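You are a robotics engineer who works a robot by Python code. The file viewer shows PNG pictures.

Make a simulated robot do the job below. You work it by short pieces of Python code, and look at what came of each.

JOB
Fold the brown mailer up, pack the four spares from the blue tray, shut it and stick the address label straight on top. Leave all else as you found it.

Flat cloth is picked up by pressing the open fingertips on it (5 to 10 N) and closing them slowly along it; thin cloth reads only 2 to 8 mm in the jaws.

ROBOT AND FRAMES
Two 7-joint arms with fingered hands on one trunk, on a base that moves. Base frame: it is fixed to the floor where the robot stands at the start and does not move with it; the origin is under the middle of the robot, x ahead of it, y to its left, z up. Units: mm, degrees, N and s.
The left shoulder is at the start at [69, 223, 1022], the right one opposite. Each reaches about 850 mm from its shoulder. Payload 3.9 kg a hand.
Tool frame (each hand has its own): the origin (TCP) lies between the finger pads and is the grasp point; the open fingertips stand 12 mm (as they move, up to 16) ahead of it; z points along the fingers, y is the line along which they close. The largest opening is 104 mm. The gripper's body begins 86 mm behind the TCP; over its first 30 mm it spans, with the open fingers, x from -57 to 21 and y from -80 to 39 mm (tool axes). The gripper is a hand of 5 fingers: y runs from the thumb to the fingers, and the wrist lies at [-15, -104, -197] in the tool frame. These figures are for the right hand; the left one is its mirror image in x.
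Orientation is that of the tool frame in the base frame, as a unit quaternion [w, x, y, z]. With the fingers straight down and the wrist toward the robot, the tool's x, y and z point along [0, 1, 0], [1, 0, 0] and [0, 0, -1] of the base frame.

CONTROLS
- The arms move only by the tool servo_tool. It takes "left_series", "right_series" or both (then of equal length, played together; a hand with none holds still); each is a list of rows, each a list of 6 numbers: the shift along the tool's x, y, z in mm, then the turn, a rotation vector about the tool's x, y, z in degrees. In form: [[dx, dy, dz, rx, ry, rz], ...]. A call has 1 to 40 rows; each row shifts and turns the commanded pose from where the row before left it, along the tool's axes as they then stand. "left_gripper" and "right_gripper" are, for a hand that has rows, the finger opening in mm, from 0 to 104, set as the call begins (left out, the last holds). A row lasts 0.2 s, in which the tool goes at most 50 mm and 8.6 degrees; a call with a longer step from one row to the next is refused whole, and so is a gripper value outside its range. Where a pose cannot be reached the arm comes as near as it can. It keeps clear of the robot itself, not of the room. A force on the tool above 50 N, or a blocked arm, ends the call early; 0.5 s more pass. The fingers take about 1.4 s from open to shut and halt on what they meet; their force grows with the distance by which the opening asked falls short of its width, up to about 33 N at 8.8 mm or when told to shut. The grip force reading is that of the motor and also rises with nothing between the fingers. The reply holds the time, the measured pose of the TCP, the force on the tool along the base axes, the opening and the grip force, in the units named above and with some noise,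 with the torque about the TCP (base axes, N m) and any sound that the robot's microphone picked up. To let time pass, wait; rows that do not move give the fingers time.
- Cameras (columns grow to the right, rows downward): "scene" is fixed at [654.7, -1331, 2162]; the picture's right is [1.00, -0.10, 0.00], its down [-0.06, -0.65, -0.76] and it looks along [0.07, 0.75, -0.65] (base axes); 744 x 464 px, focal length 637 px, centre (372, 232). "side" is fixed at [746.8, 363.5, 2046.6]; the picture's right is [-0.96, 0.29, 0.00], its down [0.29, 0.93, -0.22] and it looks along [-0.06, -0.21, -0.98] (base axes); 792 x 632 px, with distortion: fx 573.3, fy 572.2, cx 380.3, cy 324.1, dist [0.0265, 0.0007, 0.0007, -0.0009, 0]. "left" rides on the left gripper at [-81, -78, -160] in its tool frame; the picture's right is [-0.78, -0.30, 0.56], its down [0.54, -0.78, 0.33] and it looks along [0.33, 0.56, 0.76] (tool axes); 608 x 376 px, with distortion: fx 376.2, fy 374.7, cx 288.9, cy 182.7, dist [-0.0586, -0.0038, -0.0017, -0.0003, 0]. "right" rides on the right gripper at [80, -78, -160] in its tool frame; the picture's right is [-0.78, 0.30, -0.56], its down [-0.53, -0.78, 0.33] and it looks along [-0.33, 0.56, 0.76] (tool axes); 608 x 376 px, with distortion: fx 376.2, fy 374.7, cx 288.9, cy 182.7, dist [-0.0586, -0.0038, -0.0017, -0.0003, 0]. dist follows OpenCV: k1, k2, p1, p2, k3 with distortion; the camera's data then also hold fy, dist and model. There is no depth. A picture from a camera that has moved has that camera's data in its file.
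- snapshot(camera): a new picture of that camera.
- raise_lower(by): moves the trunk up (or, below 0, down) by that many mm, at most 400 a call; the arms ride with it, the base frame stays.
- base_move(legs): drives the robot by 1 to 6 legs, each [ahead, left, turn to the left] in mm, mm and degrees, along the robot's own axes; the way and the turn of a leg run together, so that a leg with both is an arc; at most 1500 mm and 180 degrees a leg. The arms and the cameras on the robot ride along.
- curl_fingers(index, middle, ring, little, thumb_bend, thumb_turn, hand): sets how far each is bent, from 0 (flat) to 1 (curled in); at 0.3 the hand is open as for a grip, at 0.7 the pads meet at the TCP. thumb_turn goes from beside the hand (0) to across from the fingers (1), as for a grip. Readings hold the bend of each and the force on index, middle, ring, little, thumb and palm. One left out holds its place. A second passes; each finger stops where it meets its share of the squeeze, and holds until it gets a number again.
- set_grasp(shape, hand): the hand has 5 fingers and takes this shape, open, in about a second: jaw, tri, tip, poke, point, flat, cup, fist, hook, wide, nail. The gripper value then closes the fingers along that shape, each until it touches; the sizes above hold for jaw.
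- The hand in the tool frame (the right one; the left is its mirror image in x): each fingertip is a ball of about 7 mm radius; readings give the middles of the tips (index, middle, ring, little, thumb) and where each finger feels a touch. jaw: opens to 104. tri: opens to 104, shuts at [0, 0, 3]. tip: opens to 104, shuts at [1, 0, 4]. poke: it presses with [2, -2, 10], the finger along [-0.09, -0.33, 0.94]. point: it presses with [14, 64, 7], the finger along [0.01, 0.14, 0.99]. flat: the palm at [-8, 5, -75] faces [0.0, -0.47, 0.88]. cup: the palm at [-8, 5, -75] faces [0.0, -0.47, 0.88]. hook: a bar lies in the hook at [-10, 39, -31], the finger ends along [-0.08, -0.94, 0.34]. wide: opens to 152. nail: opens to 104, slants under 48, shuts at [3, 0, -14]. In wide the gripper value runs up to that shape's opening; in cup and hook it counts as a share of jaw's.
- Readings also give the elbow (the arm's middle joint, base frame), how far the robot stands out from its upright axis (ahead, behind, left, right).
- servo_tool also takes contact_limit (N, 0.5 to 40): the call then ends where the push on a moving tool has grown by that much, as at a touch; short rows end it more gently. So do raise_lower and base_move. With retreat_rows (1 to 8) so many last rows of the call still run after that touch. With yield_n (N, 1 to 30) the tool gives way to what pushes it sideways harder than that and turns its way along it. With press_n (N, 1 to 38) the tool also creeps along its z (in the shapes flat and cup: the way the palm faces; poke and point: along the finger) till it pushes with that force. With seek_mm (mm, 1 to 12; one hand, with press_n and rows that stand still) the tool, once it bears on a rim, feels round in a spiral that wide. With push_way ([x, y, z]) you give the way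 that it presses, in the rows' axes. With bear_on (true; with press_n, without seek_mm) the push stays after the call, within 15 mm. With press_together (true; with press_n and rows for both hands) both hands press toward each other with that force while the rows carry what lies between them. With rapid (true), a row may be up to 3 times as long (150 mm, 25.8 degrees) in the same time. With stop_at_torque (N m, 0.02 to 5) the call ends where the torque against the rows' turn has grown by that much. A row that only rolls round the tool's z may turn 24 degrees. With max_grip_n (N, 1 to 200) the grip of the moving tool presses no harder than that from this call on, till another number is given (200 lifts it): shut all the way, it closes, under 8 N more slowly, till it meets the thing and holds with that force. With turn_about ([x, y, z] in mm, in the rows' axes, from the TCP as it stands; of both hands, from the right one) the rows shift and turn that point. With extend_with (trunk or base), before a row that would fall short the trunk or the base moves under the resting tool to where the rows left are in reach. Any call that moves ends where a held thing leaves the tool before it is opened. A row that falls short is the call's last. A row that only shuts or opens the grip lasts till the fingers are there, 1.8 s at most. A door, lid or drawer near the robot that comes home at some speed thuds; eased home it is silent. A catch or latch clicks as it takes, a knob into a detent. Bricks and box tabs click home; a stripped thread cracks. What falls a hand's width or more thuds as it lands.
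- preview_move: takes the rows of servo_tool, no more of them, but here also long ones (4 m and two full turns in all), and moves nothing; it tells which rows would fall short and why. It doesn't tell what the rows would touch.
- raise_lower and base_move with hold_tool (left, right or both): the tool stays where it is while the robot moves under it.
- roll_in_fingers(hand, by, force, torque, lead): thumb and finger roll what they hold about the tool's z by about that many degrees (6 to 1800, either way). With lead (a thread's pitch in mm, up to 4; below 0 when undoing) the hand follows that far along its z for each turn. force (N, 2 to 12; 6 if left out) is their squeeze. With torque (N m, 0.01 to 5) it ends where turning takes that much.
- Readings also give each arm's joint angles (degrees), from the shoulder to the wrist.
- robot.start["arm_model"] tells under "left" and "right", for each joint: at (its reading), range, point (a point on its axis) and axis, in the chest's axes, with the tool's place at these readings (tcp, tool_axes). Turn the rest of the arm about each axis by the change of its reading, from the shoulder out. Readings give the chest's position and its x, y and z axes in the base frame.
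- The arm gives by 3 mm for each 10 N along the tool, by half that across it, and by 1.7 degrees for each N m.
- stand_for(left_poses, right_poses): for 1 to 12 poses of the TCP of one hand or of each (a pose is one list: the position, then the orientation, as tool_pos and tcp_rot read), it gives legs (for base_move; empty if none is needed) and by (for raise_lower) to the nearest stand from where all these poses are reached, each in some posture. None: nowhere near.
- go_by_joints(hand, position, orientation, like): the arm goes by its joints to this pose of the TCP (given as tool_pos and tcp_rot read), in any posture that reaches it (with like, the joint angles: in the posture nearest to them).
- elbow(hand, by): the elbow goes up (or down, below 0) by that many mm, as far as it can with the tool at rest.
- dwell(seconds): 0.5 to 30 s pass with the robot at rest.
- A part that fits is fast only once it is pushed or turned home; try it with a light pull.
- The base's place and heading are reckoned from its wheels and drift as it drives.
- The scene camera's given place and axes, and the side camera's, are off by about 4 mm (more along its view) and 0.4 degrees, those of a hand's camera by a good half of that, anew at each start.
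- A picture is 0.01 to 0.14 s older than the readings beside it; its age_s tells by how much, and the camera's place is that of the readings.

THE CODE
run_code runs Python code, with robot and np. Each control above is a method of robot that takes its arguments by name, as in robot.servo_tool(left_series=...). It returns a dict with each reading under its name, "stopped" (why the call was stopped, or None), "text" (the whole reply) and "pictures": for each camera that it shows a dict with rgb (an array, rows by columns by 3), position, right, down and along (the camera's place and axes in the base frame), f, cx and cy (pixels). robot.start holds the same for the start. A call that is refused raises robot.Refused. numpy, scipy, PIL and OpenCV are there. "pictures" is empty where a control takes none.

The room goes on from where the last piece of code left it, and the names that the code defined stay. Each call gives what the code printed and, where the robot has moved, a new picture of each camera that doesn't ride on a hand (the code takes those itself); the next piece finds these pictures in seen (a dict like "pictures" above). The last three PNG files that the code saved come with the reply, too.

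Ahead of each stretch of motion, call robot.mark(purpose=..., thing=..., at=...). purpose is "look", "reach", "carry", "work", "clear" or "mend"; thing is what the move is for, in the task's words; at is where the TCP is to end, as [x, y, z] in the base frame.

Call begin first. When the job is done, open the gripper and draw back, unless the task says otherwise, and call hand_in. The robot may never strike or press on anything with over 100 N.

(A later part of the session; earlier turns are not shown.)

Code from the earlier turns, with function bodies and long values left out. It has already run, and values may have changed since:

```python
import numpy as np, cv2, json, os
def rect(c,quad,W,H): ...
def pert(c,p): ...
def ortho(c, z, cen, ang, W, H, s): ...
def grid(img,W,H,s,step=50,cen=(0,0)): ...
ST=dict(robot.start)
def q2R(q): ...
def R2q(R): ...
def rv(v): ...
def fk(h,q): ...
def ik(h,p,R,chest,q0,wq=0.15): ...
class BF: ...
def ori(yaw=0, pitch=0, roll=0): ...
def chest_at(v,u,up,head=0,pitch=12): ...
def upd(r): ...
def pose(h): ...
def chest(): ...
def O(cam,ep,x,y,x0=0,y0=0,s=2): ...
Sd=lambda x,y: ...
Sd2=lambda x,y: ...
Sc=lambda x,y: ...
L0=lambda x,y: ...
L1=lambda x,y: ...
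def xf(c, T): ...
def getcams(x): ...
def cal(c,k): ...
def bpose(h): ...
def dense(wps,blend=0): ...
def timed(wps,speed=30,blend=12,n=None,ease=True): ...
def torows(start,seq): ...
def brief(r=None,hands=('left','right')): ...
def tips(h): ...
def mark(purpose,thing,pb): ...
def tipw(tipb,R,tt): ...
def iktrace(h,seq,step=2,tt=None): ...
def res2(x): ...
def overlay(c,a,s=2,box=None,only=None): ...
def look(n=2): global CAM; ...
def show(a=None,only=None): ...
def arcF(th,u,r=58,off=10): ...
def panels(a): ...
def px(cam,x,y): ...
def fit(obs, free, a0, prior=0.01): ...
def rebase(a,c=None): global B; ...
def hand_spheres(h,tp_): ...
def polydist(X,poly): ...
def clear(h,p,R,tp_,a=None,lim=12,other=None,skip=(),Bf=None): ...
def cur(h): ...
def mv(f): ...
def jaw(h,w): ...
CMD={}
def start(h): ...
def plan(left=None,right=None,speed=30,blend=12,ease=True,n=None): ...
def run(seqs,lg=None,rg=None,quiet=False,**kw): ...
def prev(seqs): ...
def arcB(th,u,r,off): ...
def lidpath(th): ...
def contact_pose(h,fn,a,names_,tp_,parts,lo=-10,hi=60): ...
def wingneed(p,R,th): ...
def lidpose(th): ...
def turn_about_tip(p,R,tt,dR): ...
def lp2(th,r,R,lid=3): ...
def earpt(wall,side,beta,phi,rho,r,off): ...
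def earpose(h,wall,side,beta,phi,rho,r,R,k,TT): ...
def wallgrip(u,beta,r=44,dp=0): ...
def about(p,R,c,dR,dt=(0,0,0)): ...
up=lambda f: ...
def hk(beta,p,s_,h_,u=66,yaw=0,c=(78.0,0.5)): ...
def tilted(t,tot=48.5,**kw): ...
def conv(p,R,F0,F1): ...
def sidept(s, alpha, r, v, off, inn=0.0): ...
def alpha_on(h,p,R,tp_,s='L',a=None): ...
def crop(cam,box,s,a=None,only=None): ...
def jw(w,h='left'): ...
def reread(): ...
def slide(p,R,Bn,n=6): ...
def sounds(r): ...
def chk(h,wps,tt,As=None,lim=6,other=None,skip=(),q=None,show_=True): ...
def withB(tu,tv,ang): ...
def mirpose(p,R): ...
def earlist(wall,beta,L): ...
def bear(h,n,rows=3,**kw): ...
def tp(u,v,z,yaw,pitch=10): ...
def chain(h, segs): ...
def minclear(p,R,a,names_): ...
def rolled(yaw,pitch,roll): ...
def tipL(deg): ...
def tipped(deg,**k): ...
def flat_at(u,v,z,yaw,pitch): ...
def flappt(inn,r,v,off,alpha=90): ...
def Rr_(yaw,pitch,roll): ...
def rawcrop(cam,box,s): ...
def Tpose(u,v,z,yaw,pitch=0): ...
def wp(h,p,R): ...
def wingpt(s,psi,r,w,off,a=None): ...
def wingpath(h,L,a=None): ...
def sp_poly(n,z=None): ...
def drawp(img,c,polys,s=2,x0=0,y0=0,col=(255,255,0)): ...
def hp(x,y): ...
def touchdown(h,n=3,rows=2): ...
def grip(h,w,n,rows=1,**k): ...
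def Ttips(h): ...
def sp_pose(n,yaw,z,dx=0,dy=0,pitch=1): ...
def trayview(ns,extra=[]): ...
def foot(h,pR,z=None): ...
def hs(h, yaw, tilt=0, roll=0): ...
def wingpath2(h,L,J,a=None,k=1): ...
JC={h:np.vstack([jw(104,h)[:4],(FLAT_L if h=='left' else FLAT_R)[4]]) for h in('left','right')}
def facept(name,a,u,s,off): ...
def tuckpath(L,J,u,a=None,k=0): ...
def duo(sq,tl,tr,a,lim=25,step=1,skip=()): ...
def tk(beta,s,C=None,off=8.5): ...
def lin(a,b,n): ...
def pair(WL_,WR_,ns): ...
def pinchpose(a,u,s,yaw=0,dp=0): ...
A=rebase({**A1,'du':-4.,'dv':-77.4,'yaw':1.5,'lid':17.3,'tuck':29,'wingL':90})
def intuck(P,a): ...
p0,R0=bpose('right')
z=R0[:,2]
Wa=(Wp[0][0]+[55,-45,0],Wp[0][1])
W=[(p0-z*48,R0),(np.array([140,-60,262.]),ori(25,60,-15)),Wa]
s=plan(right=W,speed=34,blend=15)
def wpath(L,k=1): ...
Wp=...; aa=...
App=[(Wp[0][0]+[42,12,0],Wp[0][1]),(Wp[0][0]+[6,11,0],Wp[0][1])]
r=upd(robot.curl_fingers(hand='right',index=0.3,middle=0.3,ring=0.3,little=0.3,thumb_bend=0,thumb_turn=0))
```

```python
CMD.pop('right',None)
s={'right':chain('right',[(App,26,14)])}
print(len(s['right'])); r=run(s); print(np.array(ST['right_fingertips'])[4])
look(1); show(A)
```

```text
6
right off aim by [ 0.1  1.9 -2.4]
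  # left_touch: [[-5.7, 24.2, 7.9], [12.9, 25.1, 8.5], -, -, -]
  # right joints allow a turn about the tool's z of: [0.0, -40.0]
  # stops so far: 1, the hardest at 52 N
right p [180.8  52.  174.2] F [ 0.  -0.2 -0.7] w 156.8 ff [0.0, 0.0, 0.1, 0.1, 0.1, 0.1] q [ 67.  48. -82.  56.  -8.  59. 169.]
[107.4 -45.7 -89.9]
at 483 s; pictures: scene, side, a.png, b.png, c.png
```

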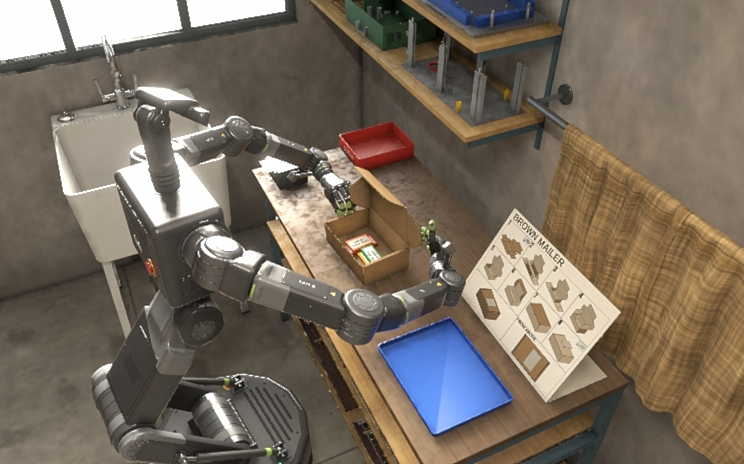

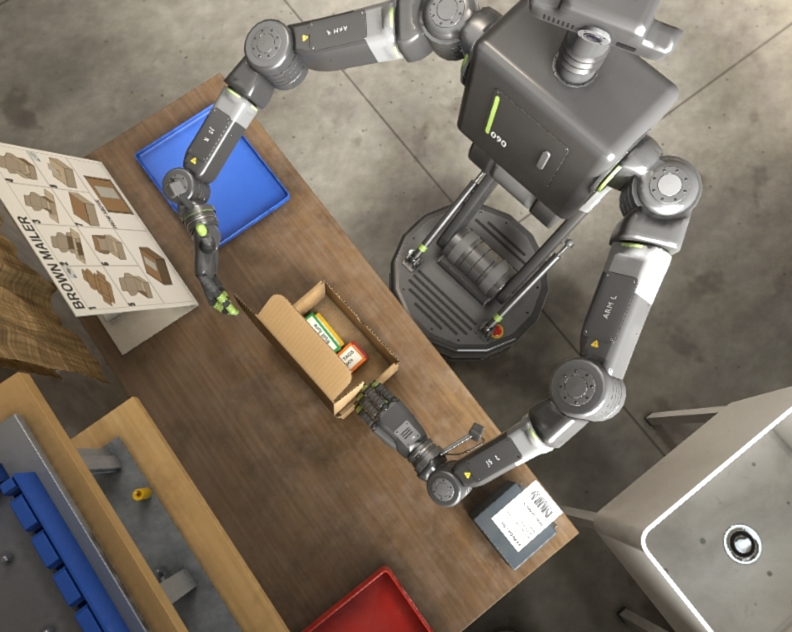

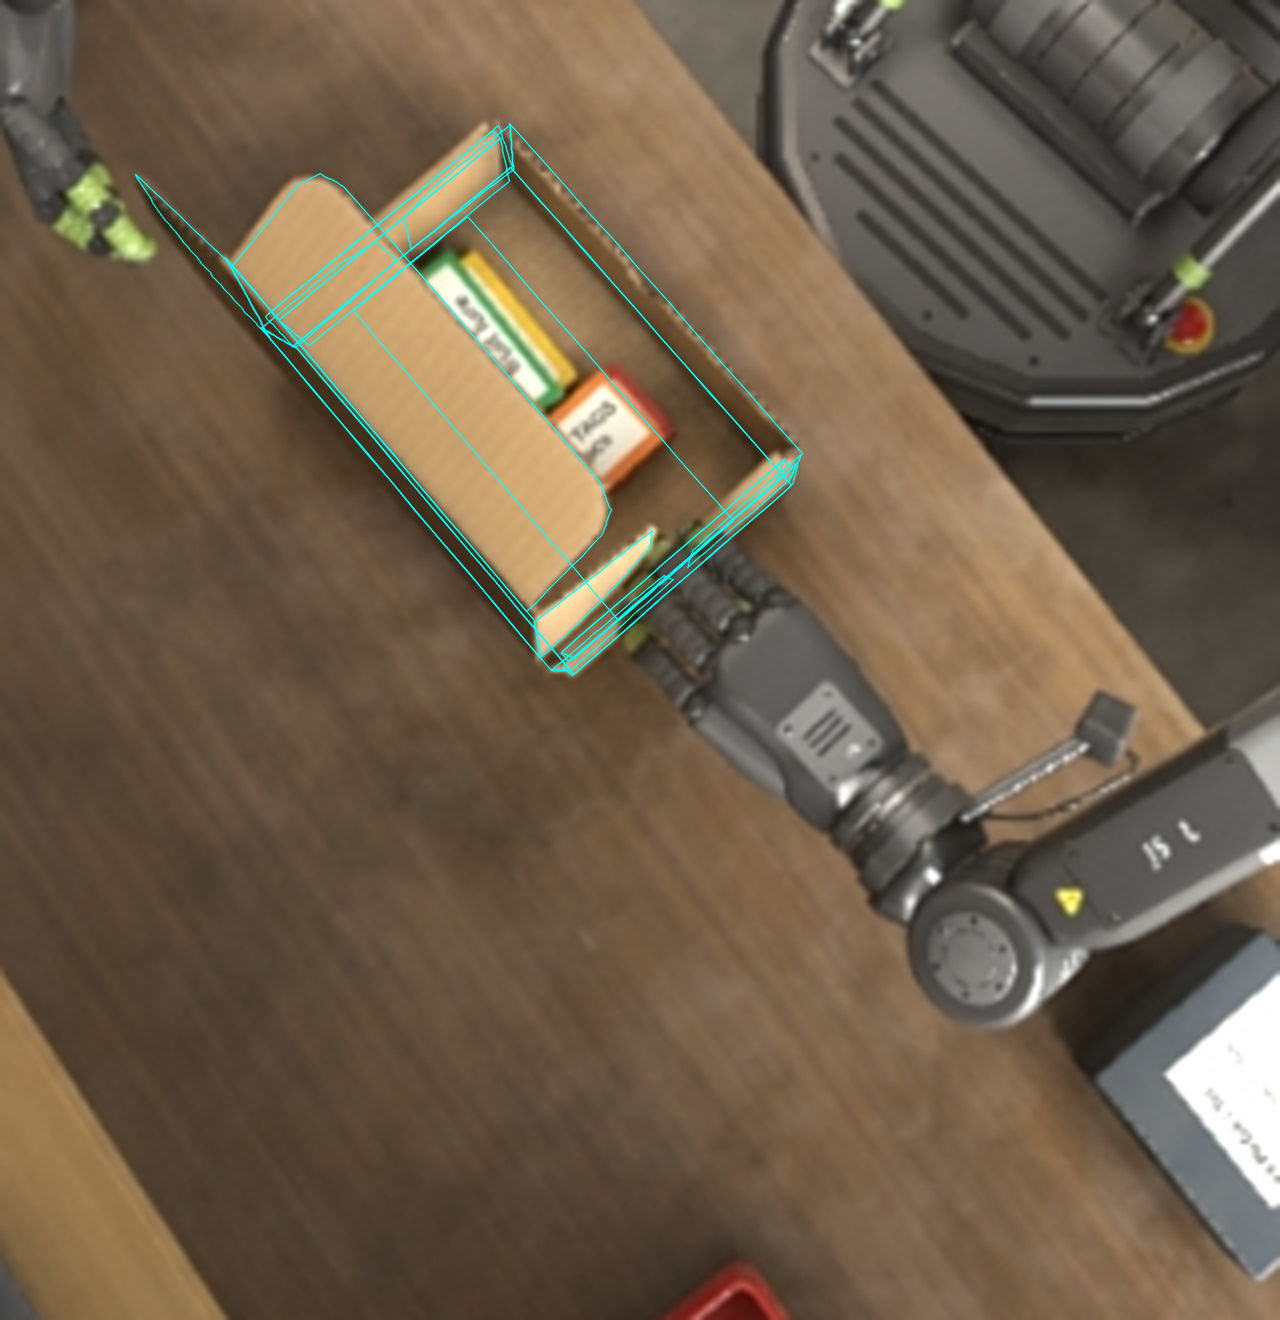

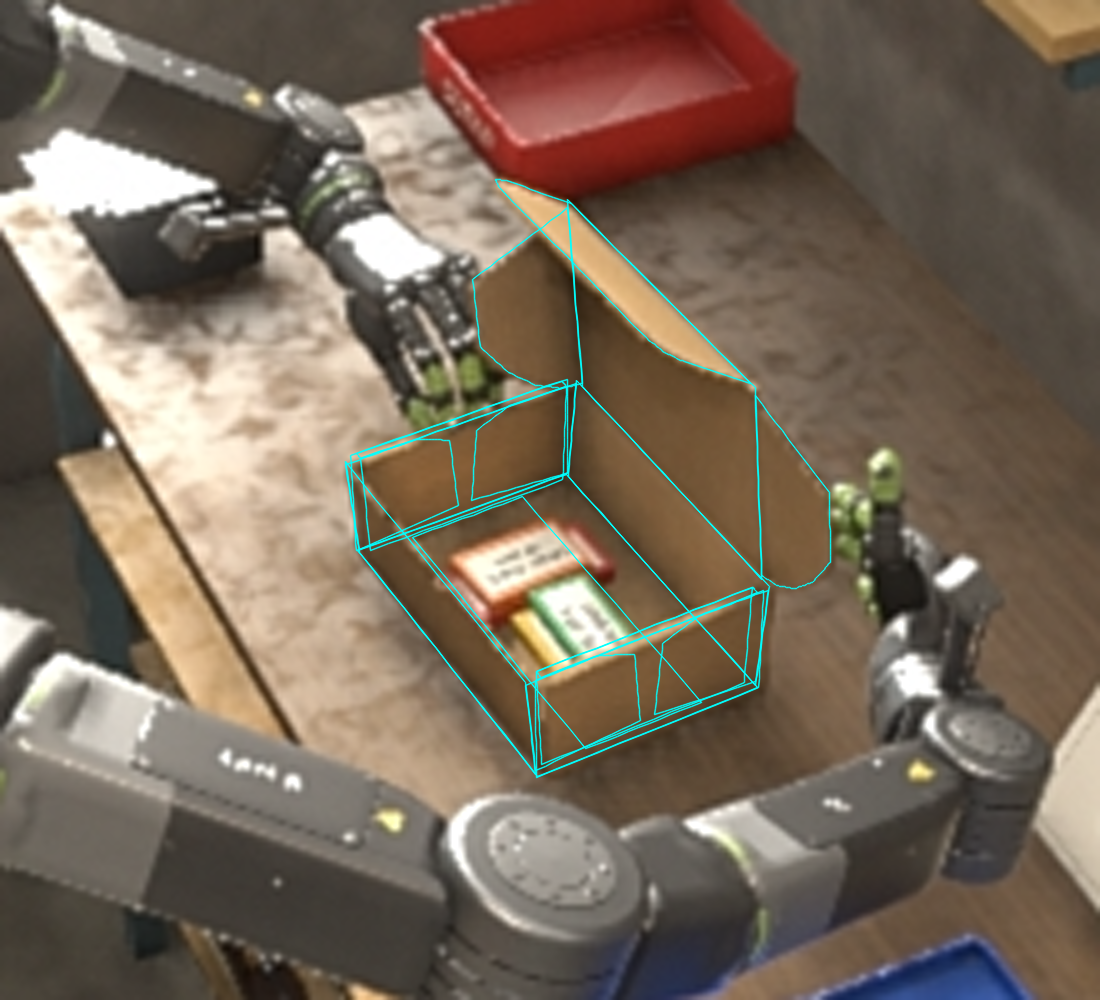

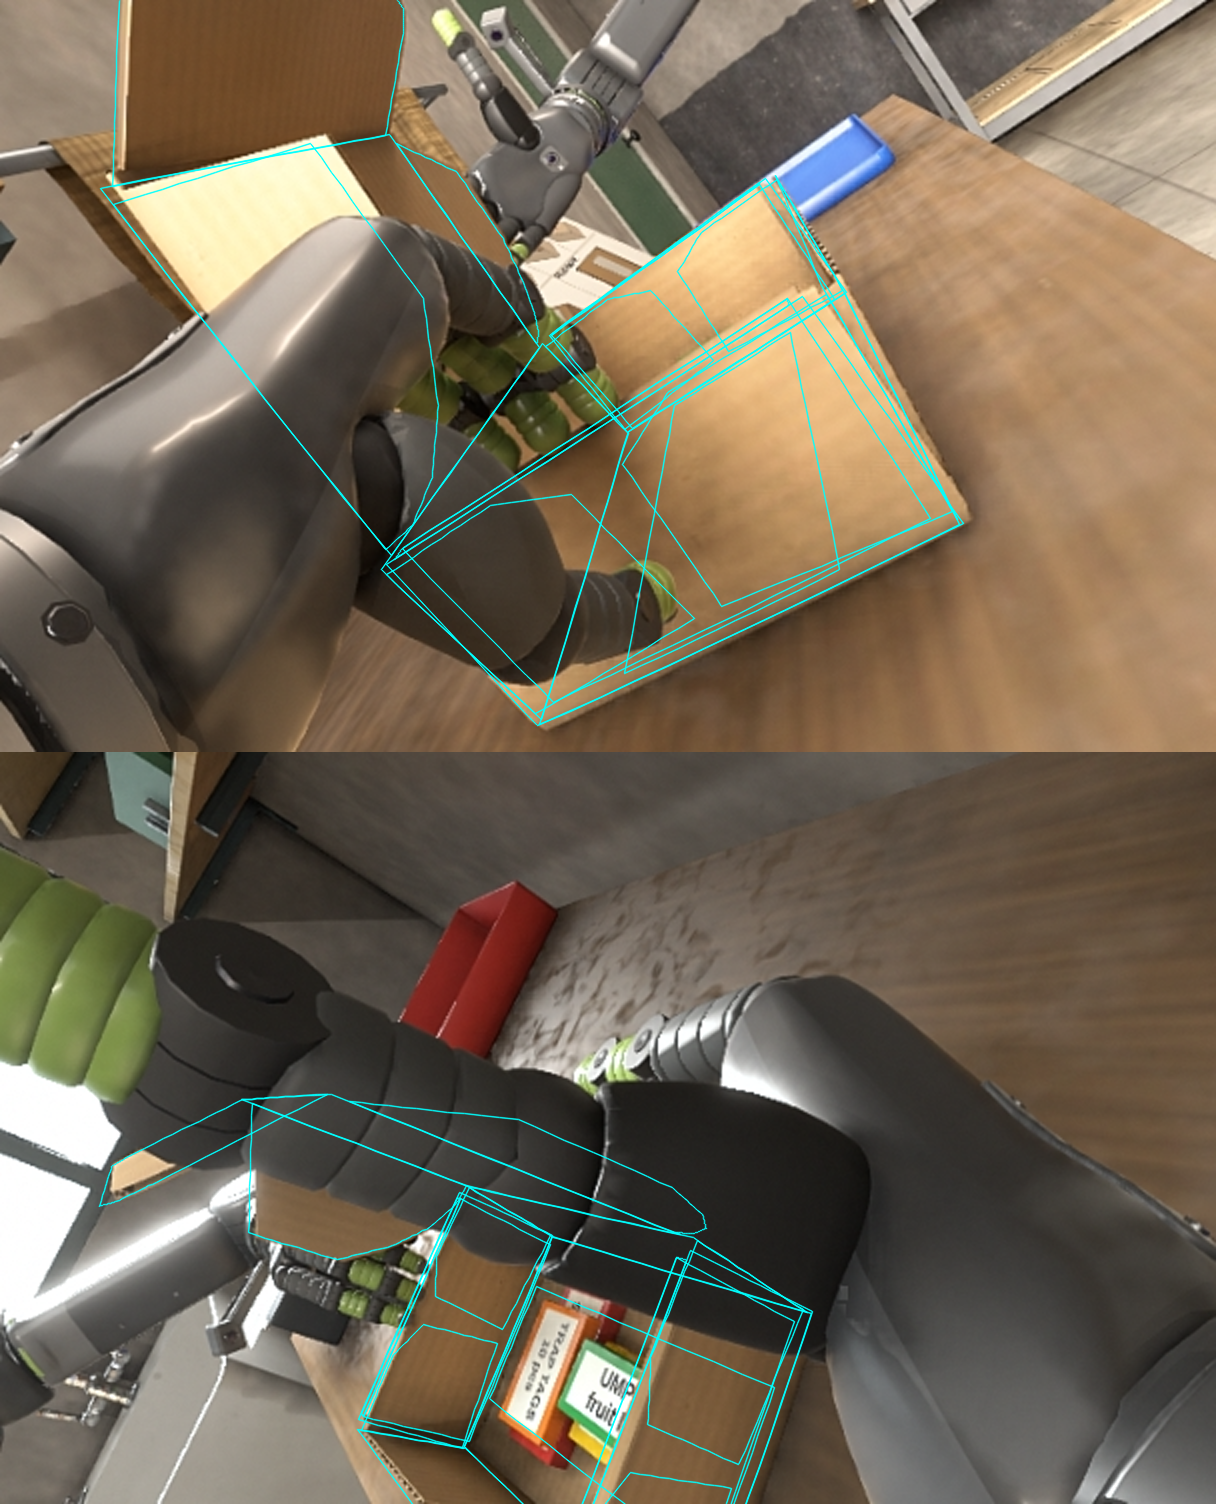

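```python
mark('work','right wing of the lid: fold it in',Wp[-1][0])
s={'right':chain('right',[(Wp[:5],15,5)])}
print(len(s['right'])); r=run(s)
look(1); show({**A,'lid':12,'wingR':82})
```

```text
12
  # left_touch: [[-6.2, 23.9, 8.2], [12.6, 23.7, 9.0], -, -, -]
  # right_touch: [-, -, -, [-47.3, 49.6, -35.9], -]
  # right joints allow a turn about the tool's z of: [40.0, -360.0]
  # stops so far: 1, the hardest at 52 N
right p [118.  -32.5 170.3] F [1.2 0.4 1.1] w 156.8 ff [0.1, 0.1, 0.1, 1.6, 0.0, 0.0] q [ 34.  62. -56. 110.   7.  -0. 148.]
at 487 s; pictures: scene, side, a.png, b.png, c.png
```

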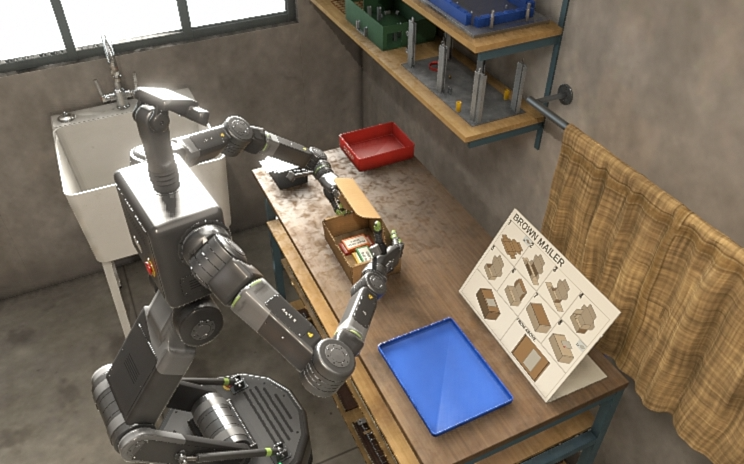

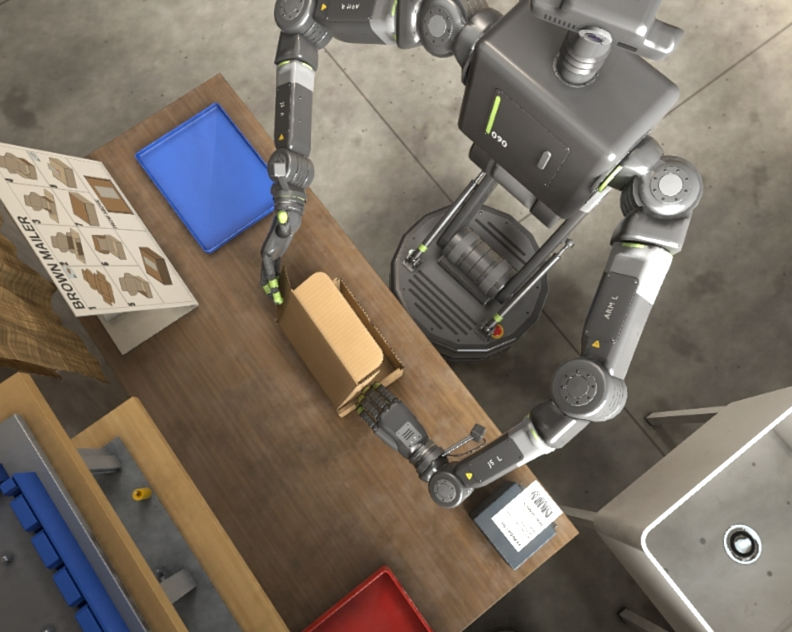

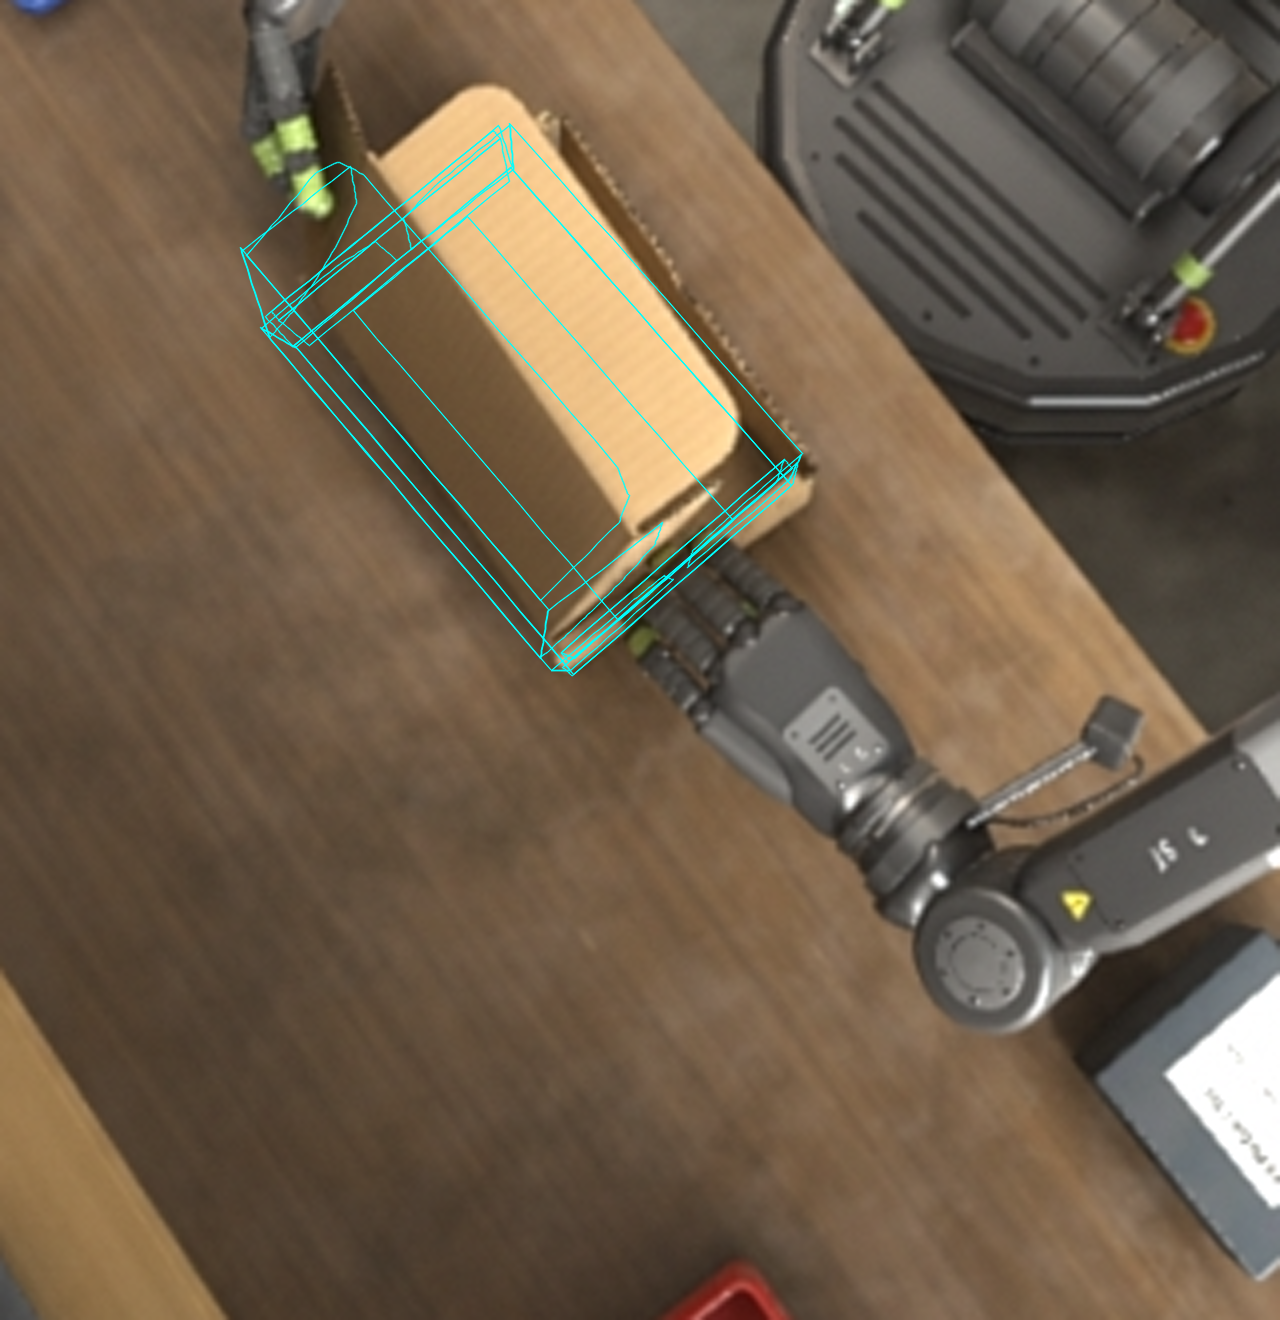

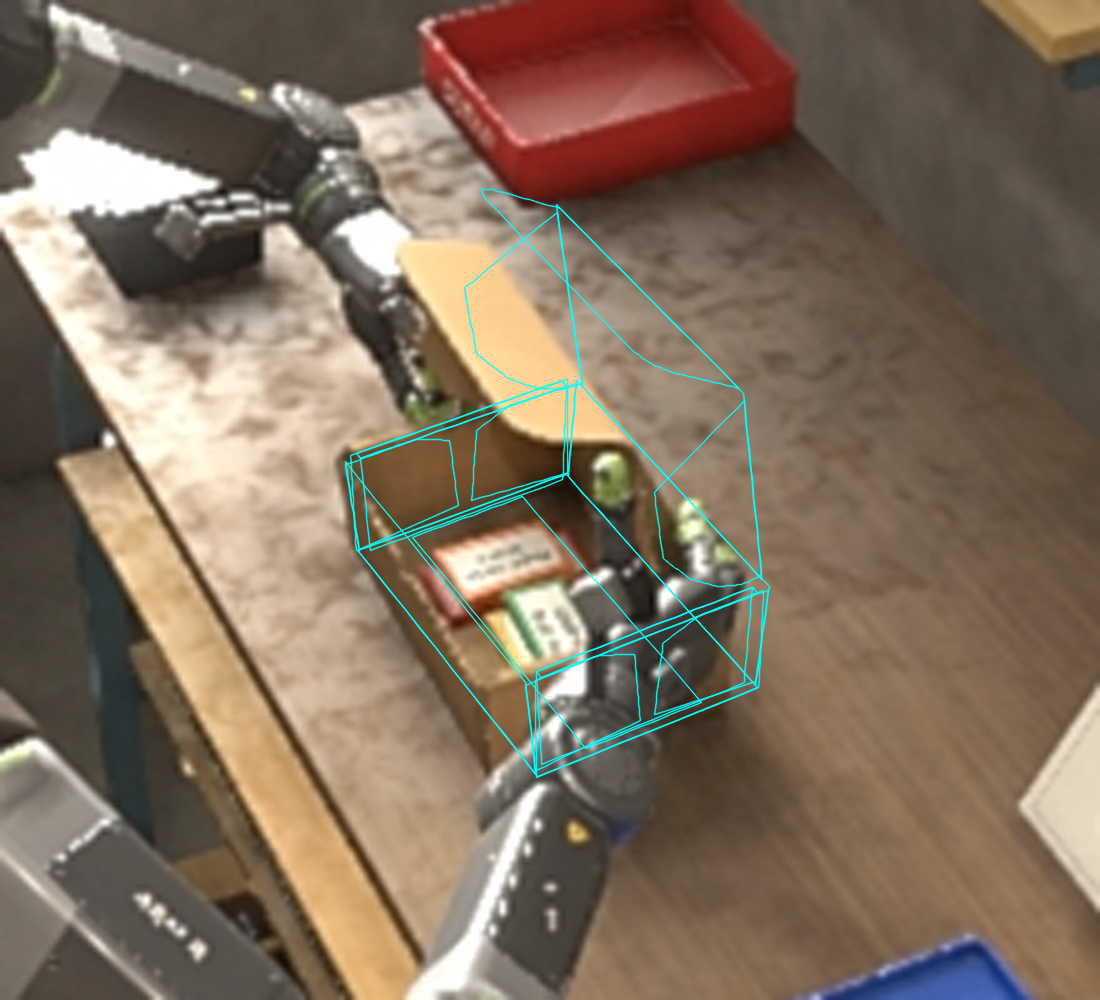

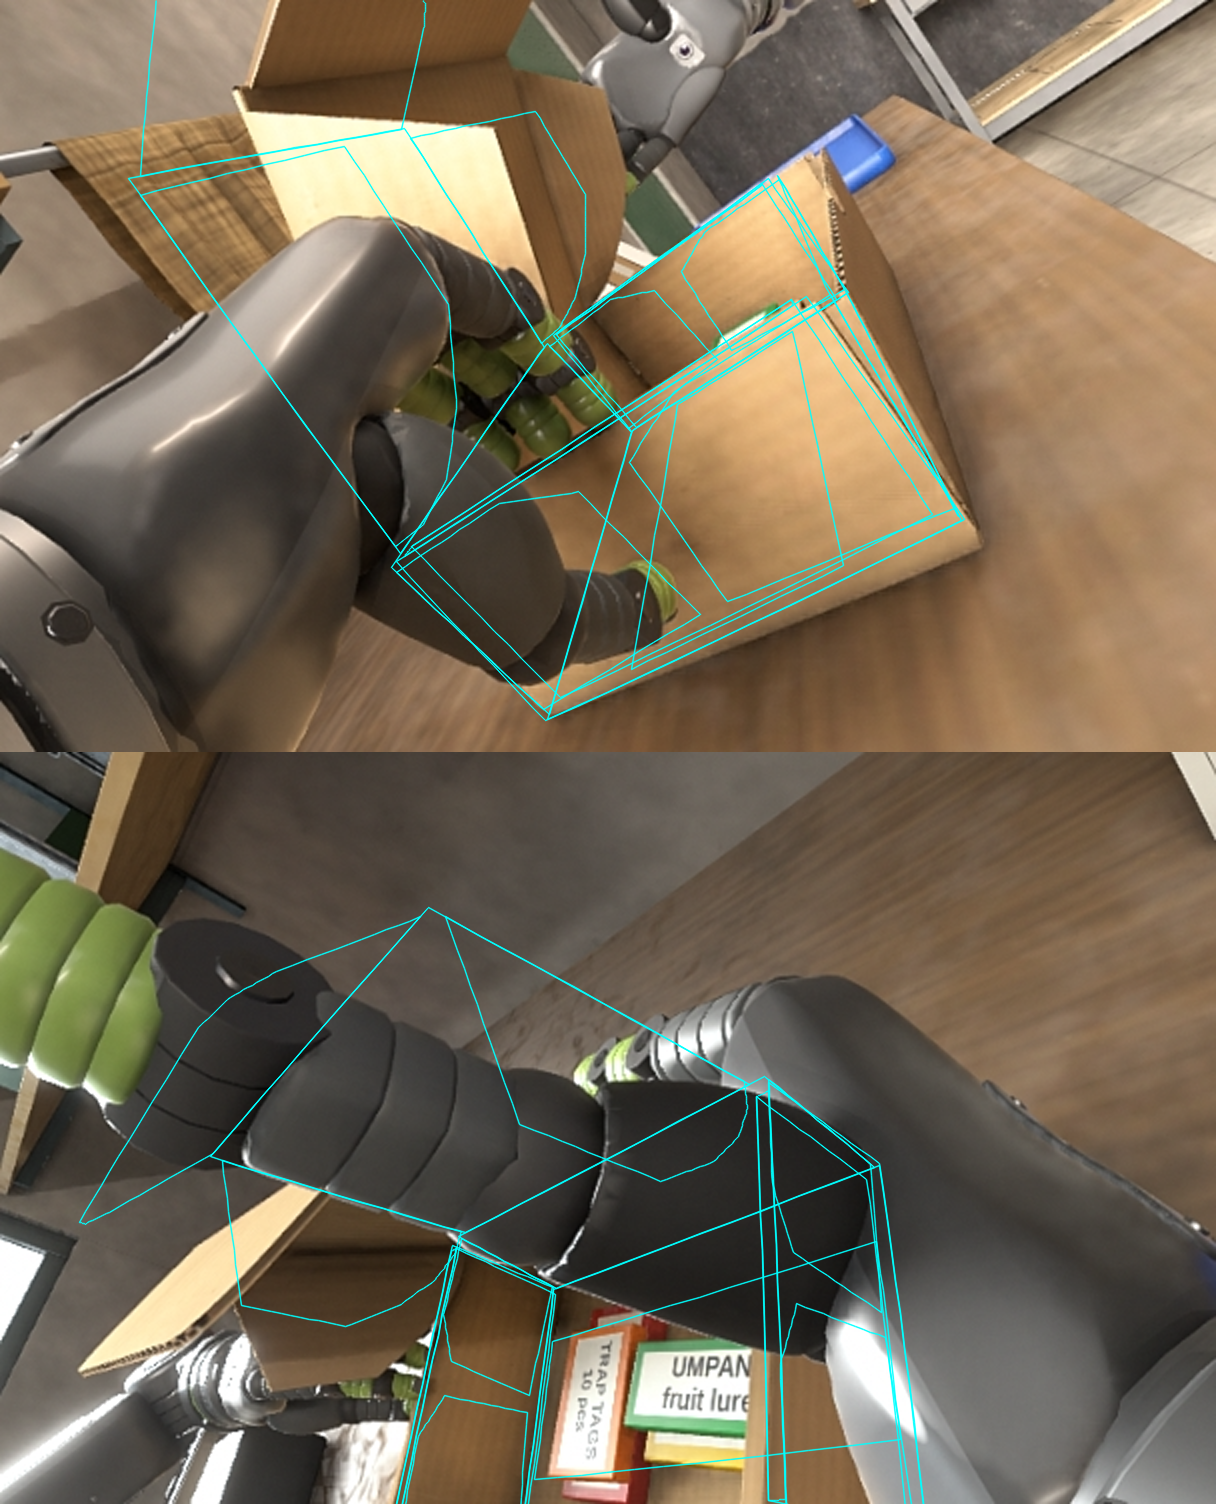

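```python
obs=[('side','lid',2,378,160),('side','lid',3,634,530),('side','wingR',5,331,64),('side','front',2,563,117),('side','front',3,815,468),
('left','wingR',5,608,88),('left','wingR',4,626,205),('left','lid',2,512,62),('left','lid',3,238,90),('left','base',0,980,545),('left','front',2,826,152),
('scene','lid',3,488,246),('scene','lid',2,630,447),('scene','tuck',(4,5),450,365),('side','tuck',(4,5),632,258)]
A1=fit(obs,['du','dv','yaw','lid','wingR','tuck'],{**A,'lid':30,'wingR':40,'yaw':-7})
show(A1); print(tips('right')); print(tips('left')); brief()
print(clear(*cur('right'),A1)); print(clear(*cur('left'),A1))
```

```text
{'front': 85.5, 'du': -5.1, 'dv': -15.1, 'yaw': -6.4, 'back': 85.2, 'lid': 30.0, 'frontL': 90, 'frontR': 90, 'rx': 0, 'dz': 0, 'wingL': 90, 'backL': 90, 'ry': -0.2, 'sideL': 90, 'sideR': 90, 'inL': 180, 'spL': 0, 'wingR': 26.4, 'backR': 90, 'inR': 180, 'spR': 0, 'tuck': 52.8}
res [ 1.1  3.3  2.8  2.   1.9  3.7 11.7  1.1  9.6  0.4  3.4  1.   0.1  0.1  0.5]
[[121.5  25.1 166.7]
 [121.9  24.8 150.1]
 [130.2  26.  133.3]
 [153.4  22.7 118.4]
 [194.1 -69.8 290.8]]
[[-117.4   -9.2   81.9]
 [-117.4    6.8   82.9]
 [-120.3   23.4   86.3]
 [-127.    37.8   96.7]
 [-157.2   -4.6   46. ]]
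left p [-139.    -4.7   67.2] F [-5.5 -1.5 17.7] w 37.4 ff [6.3, 12.8, 0.0, 0.0, 0.0, 0.0] q [  78.   28. -122.   43.   19.   77.   56.]
right p [118.  -32.5 170.3] F [1.2 0.4 1.1] w 156.8 ff [0.1, 0.1, 0.1, 1.6, 0.0, 0.0] q [ 34.  62. -56. 110.   7.  -0. 148.]
{'ring_tip/wingR': 1, 'little_tip/wingR': 2, 'little/wingR': 2, 'middle_tip/wingR': 2, 'middle_tip/lid': 7, 'index_tip/wingR': 8}
{'index_tip/spineL': -5, 'index_tip/inL': -5, 'middle/wingL': -4, 'middle_tip/spineL': -4, 'middle_tip/inL': -4, 'middle_tip/wingL': -3}
at 487 s; pictures: a.png, b.png, c.png
```

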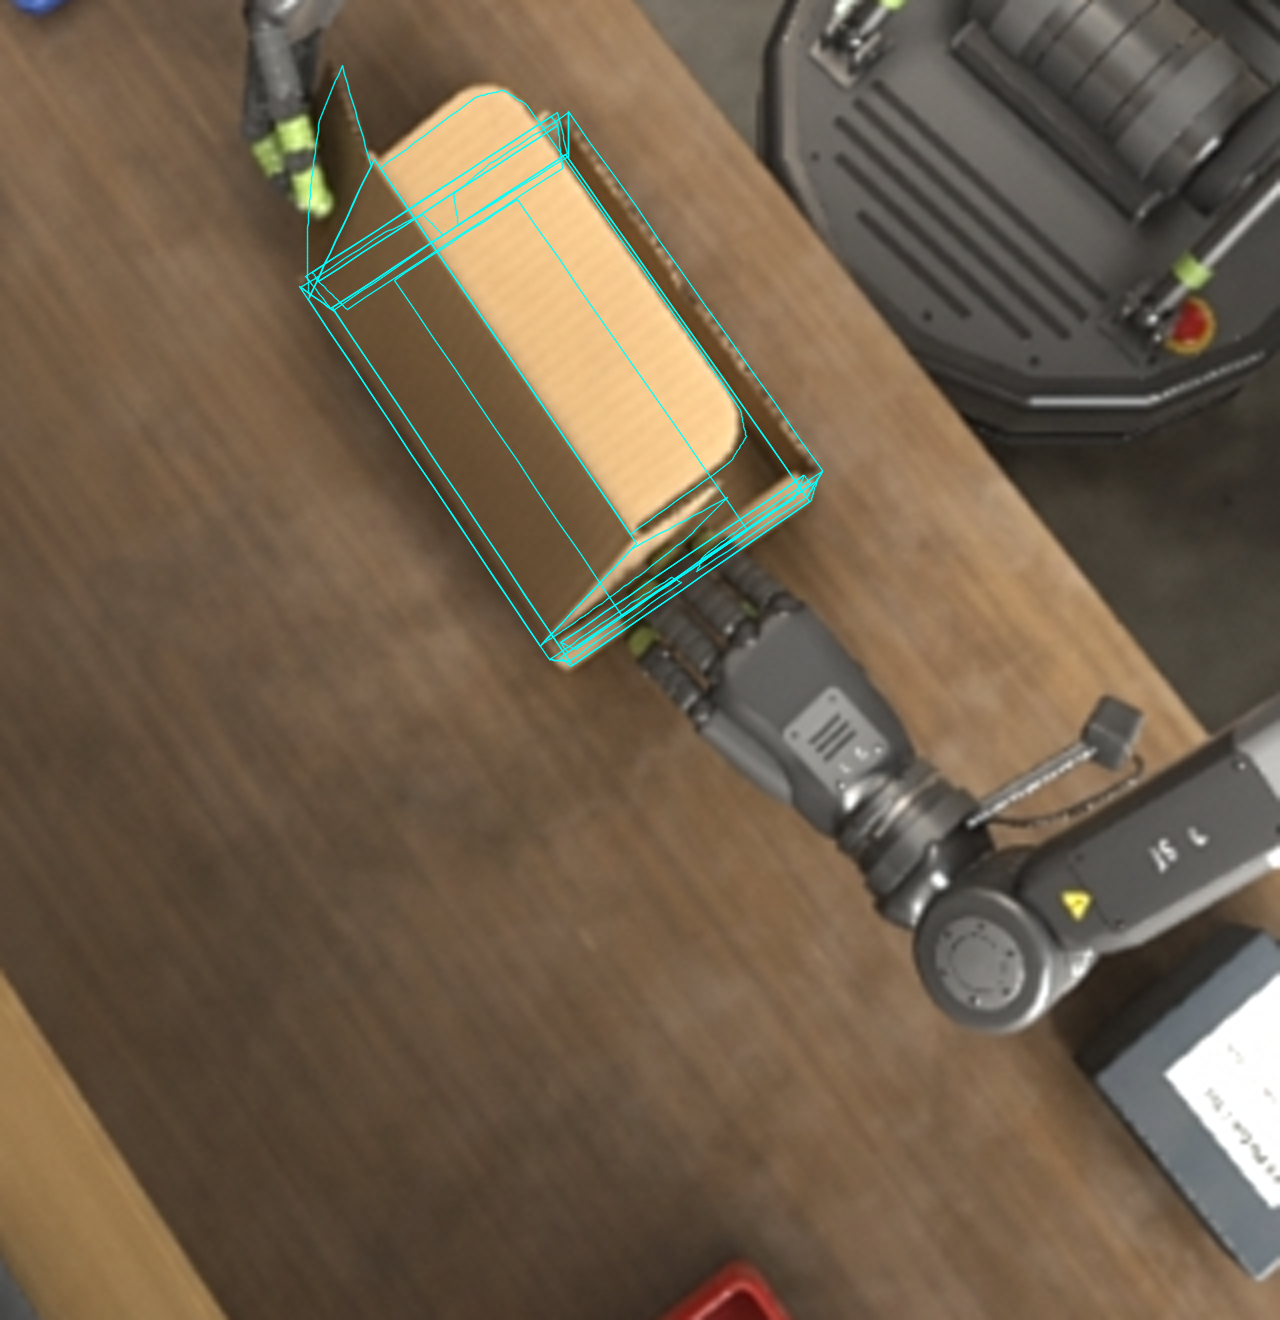

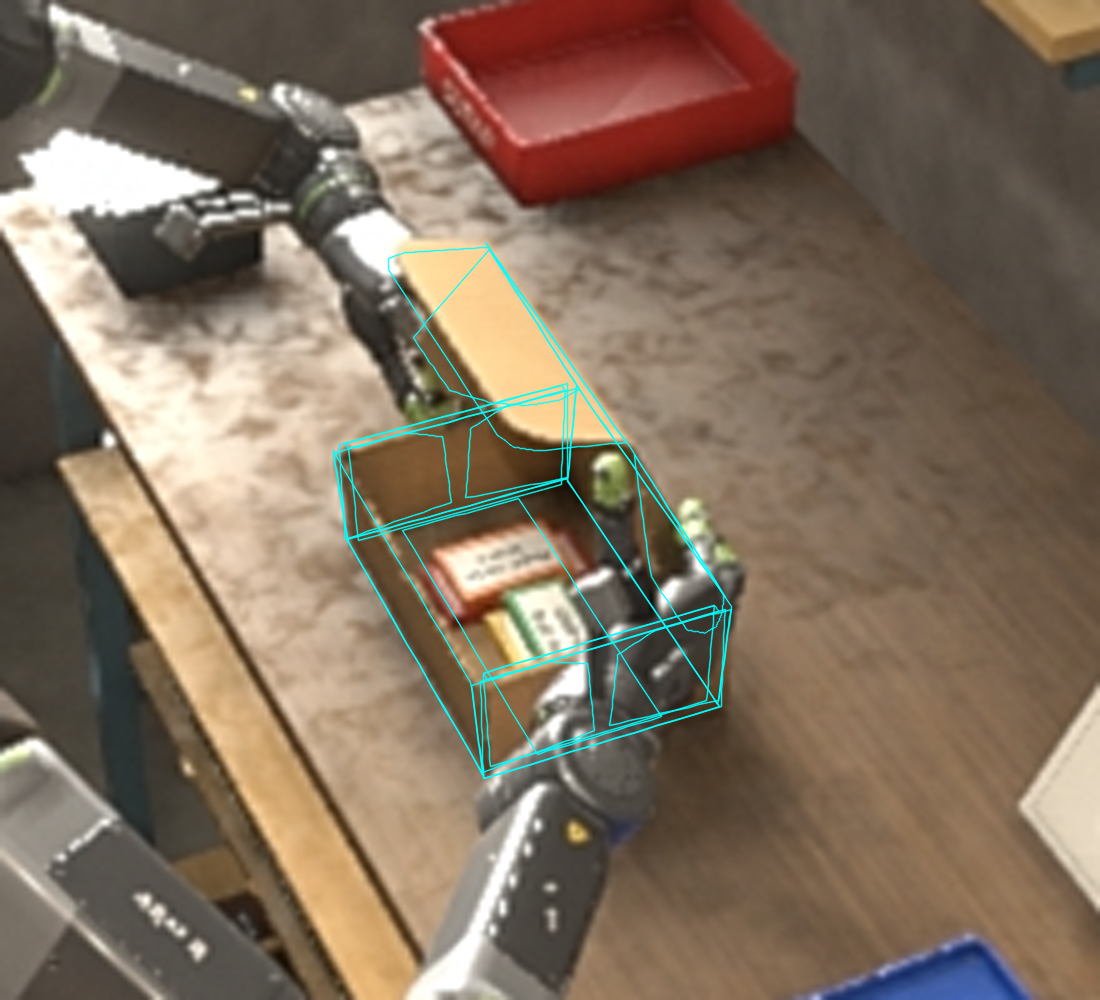

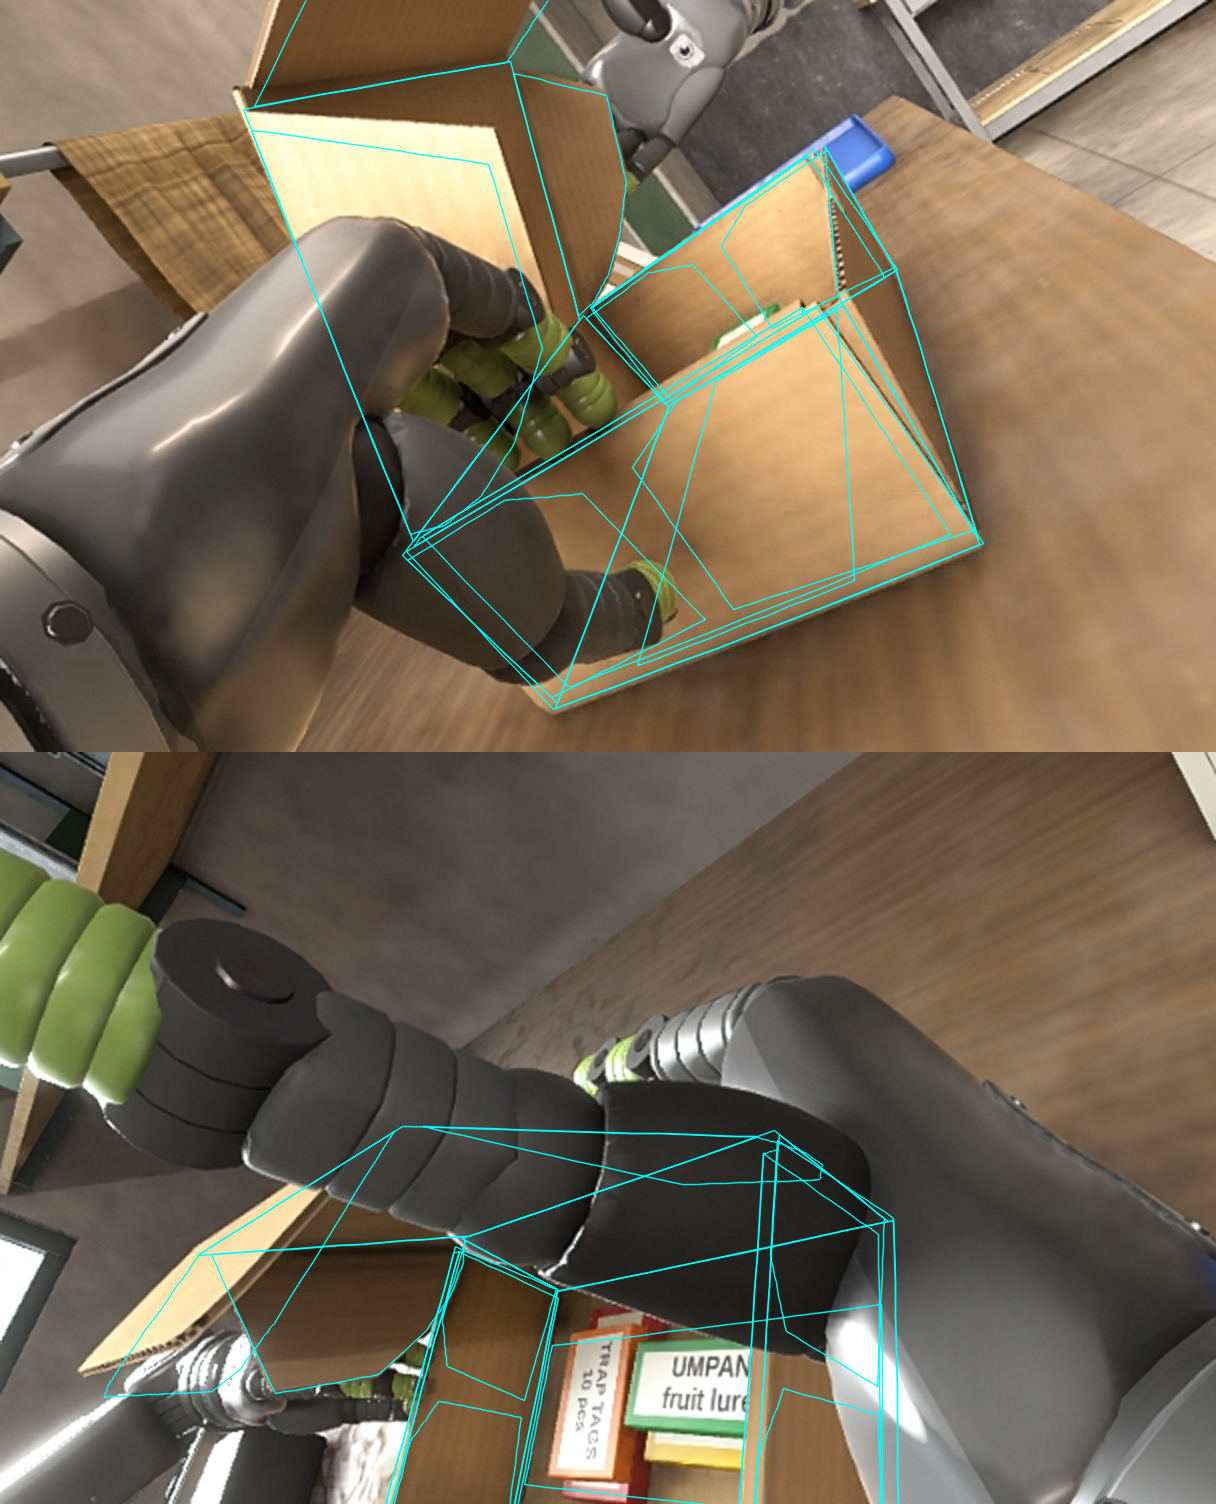

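```python
A1['wingR']=24; A1['tuck']=50
def lidframe(a):
    P=panels(a)['lid']; o=(P[0]+P[1])/2; eu=(P[1]-P[0])/214; er=(P[2]-P[1])/149; en=np.cross(eu,er)  # inward normal
    return o,np.c_[eu,er,en]
o,M=lidframe(A1); print(M.round(2))
nm,C_,r_=hand_spheres('right',np.array(ST['right_fingertips'])); p,R=bpose('right'); X=(C_@R.T+p-o)@M
for n,x,rr in zip(nm,X,r_): print(n,x.round(0),rr)
print('touch',((np.array([-47.3,49.6,-35.9])@R.T+p-o)@M).round())
print(((panels(A1)['wingR']-o)@M).round())
```

```text
[[ 1.  -0.1 -0.1]
 [-0.1 -0.4 -0.9]
 [ 0.   0.9 -0.4]]
wrist [321. 181. 126.] 55.0
flange [278. 159. 100.] 40.0
flange [266. 153.  93.] 36.5
flange [254. 147.  86.] 33.0
palm [242. 155.  71.] 19.0
palm [233. 147.  58.] 18.0
palm [224. 139.  44.] 17.0
palm [215. 131.  30.] 16.0
palm [206. 123.  17.] 15.0
palm [243. 143.  80.] 19.0
palm [234. 132.  66.] 18.0
palm [225. 122.  53.] 17.0
palm [215. 112.  39.] 16.0
palm [206. 102.  26.] 15.0
palm [245. 129.  89.] 19.0
palm [237. 119.  79.] 18.0
palm [230. 110.  68.] 17.0
palm [222. 100.  58.] 16.0
palm [215.  90.  48.] 15.0
cam [277. 242.  53.] 24.0
cam [282. 193.  86.] 8.0
cam [281. 206.  77.] 8.0
cam [279. 220.  68.] 8.0
cam [278. 234.  58.] 8.0
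index [204. 122.  12.] 11.0
index [192. 116.   7.] 10.833333333333334
index [181. 111.   1.] 10.666666666666668
index [169. 105.  -4.] 10.5
index [169. 105.  -4.] 10.5
index [156. 101.  -7.] 10.0
index [143.  97. -10.] 9.5
index_tip [143.  97. -10.] 9.0
index_tip [132.  95. -11.] 8.25
index_tip [122.  93. -12.] 7.5
middle [204. 103.  20.] 11.0
middle [194.  96.  11.] 10.833333333333334
middle [184.  89.   2.] 10.666666666666668
middle [174.  82.  -6.] 10.5
middle [174.  82.  -6.] 10.5
middle [160.  79.  -8.] 10.0
middle [146.  77. -10.] 9.5
middle_tip [146.  77. -10.] 9.0
middle_tip [134.  78.  -7.] 8.25
middle_tip [122.  78.  -4.] 7.5
ring [207.  90.  34.] 11.0
ring [198.  84.  25.] 10.833333333333334
ring [188.  77.  16.] 10.666666666666668
ring [179.  70.   7.] 10.5
ring [179.  70.   7.] 10.5
ring [166.  67.   4.] 10.0
ring [153.  64.   1.] 9.5
ring_tip [153.  64.   1.] 9.0
ring_tip [142.  63.   1.] 8.25
ring_tip [130.  62.   1.] 7.5
little [215.  84.  53.] 11.0
little [207.  78.  45.] 10.833333333333334
little [198.  72.  38.] 10.666666666666668
little [189.  66.  30.] 10.5
little [189.  66.  30.] 10.5
little [179.  61.  23.] 10.0
little [169.  56.  17.] 9.5
little_tip [169.  56.  17.] 9.0
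little_tip [162.  52.  12.] 8.25
little_tip [154.  49.   8.] 7.5
thumb [221. 156.  62.] 17.0
thumb [219. 170.  54.] 15.333333333333334
thumb [216. 184.  46.] 13.666666666666668
thumb [213. 199.  38.] 12.0
thumb [213. 199.  38.] 11.0
thumb [211. 209.  32.] 10.5
thumb [209. 220.  26.] 10.0
thumb_tip [209. 220.  26.] 9.5
thumb_tip [207. 231.  20.] 8.75
thumb_tip [205. 242.  14.] 8.0
touch [165.  57.  23.]
[[107.   3.  -0.]
 [121.   6.   6.]
 [137.  17.  13.]
 [154.  36.  21.]
 [170.  65.  28.]
 [170. 118.  28.]
 [107. 143.   0.]]
at 487 s; pictures: none, as the robot has not moved
```

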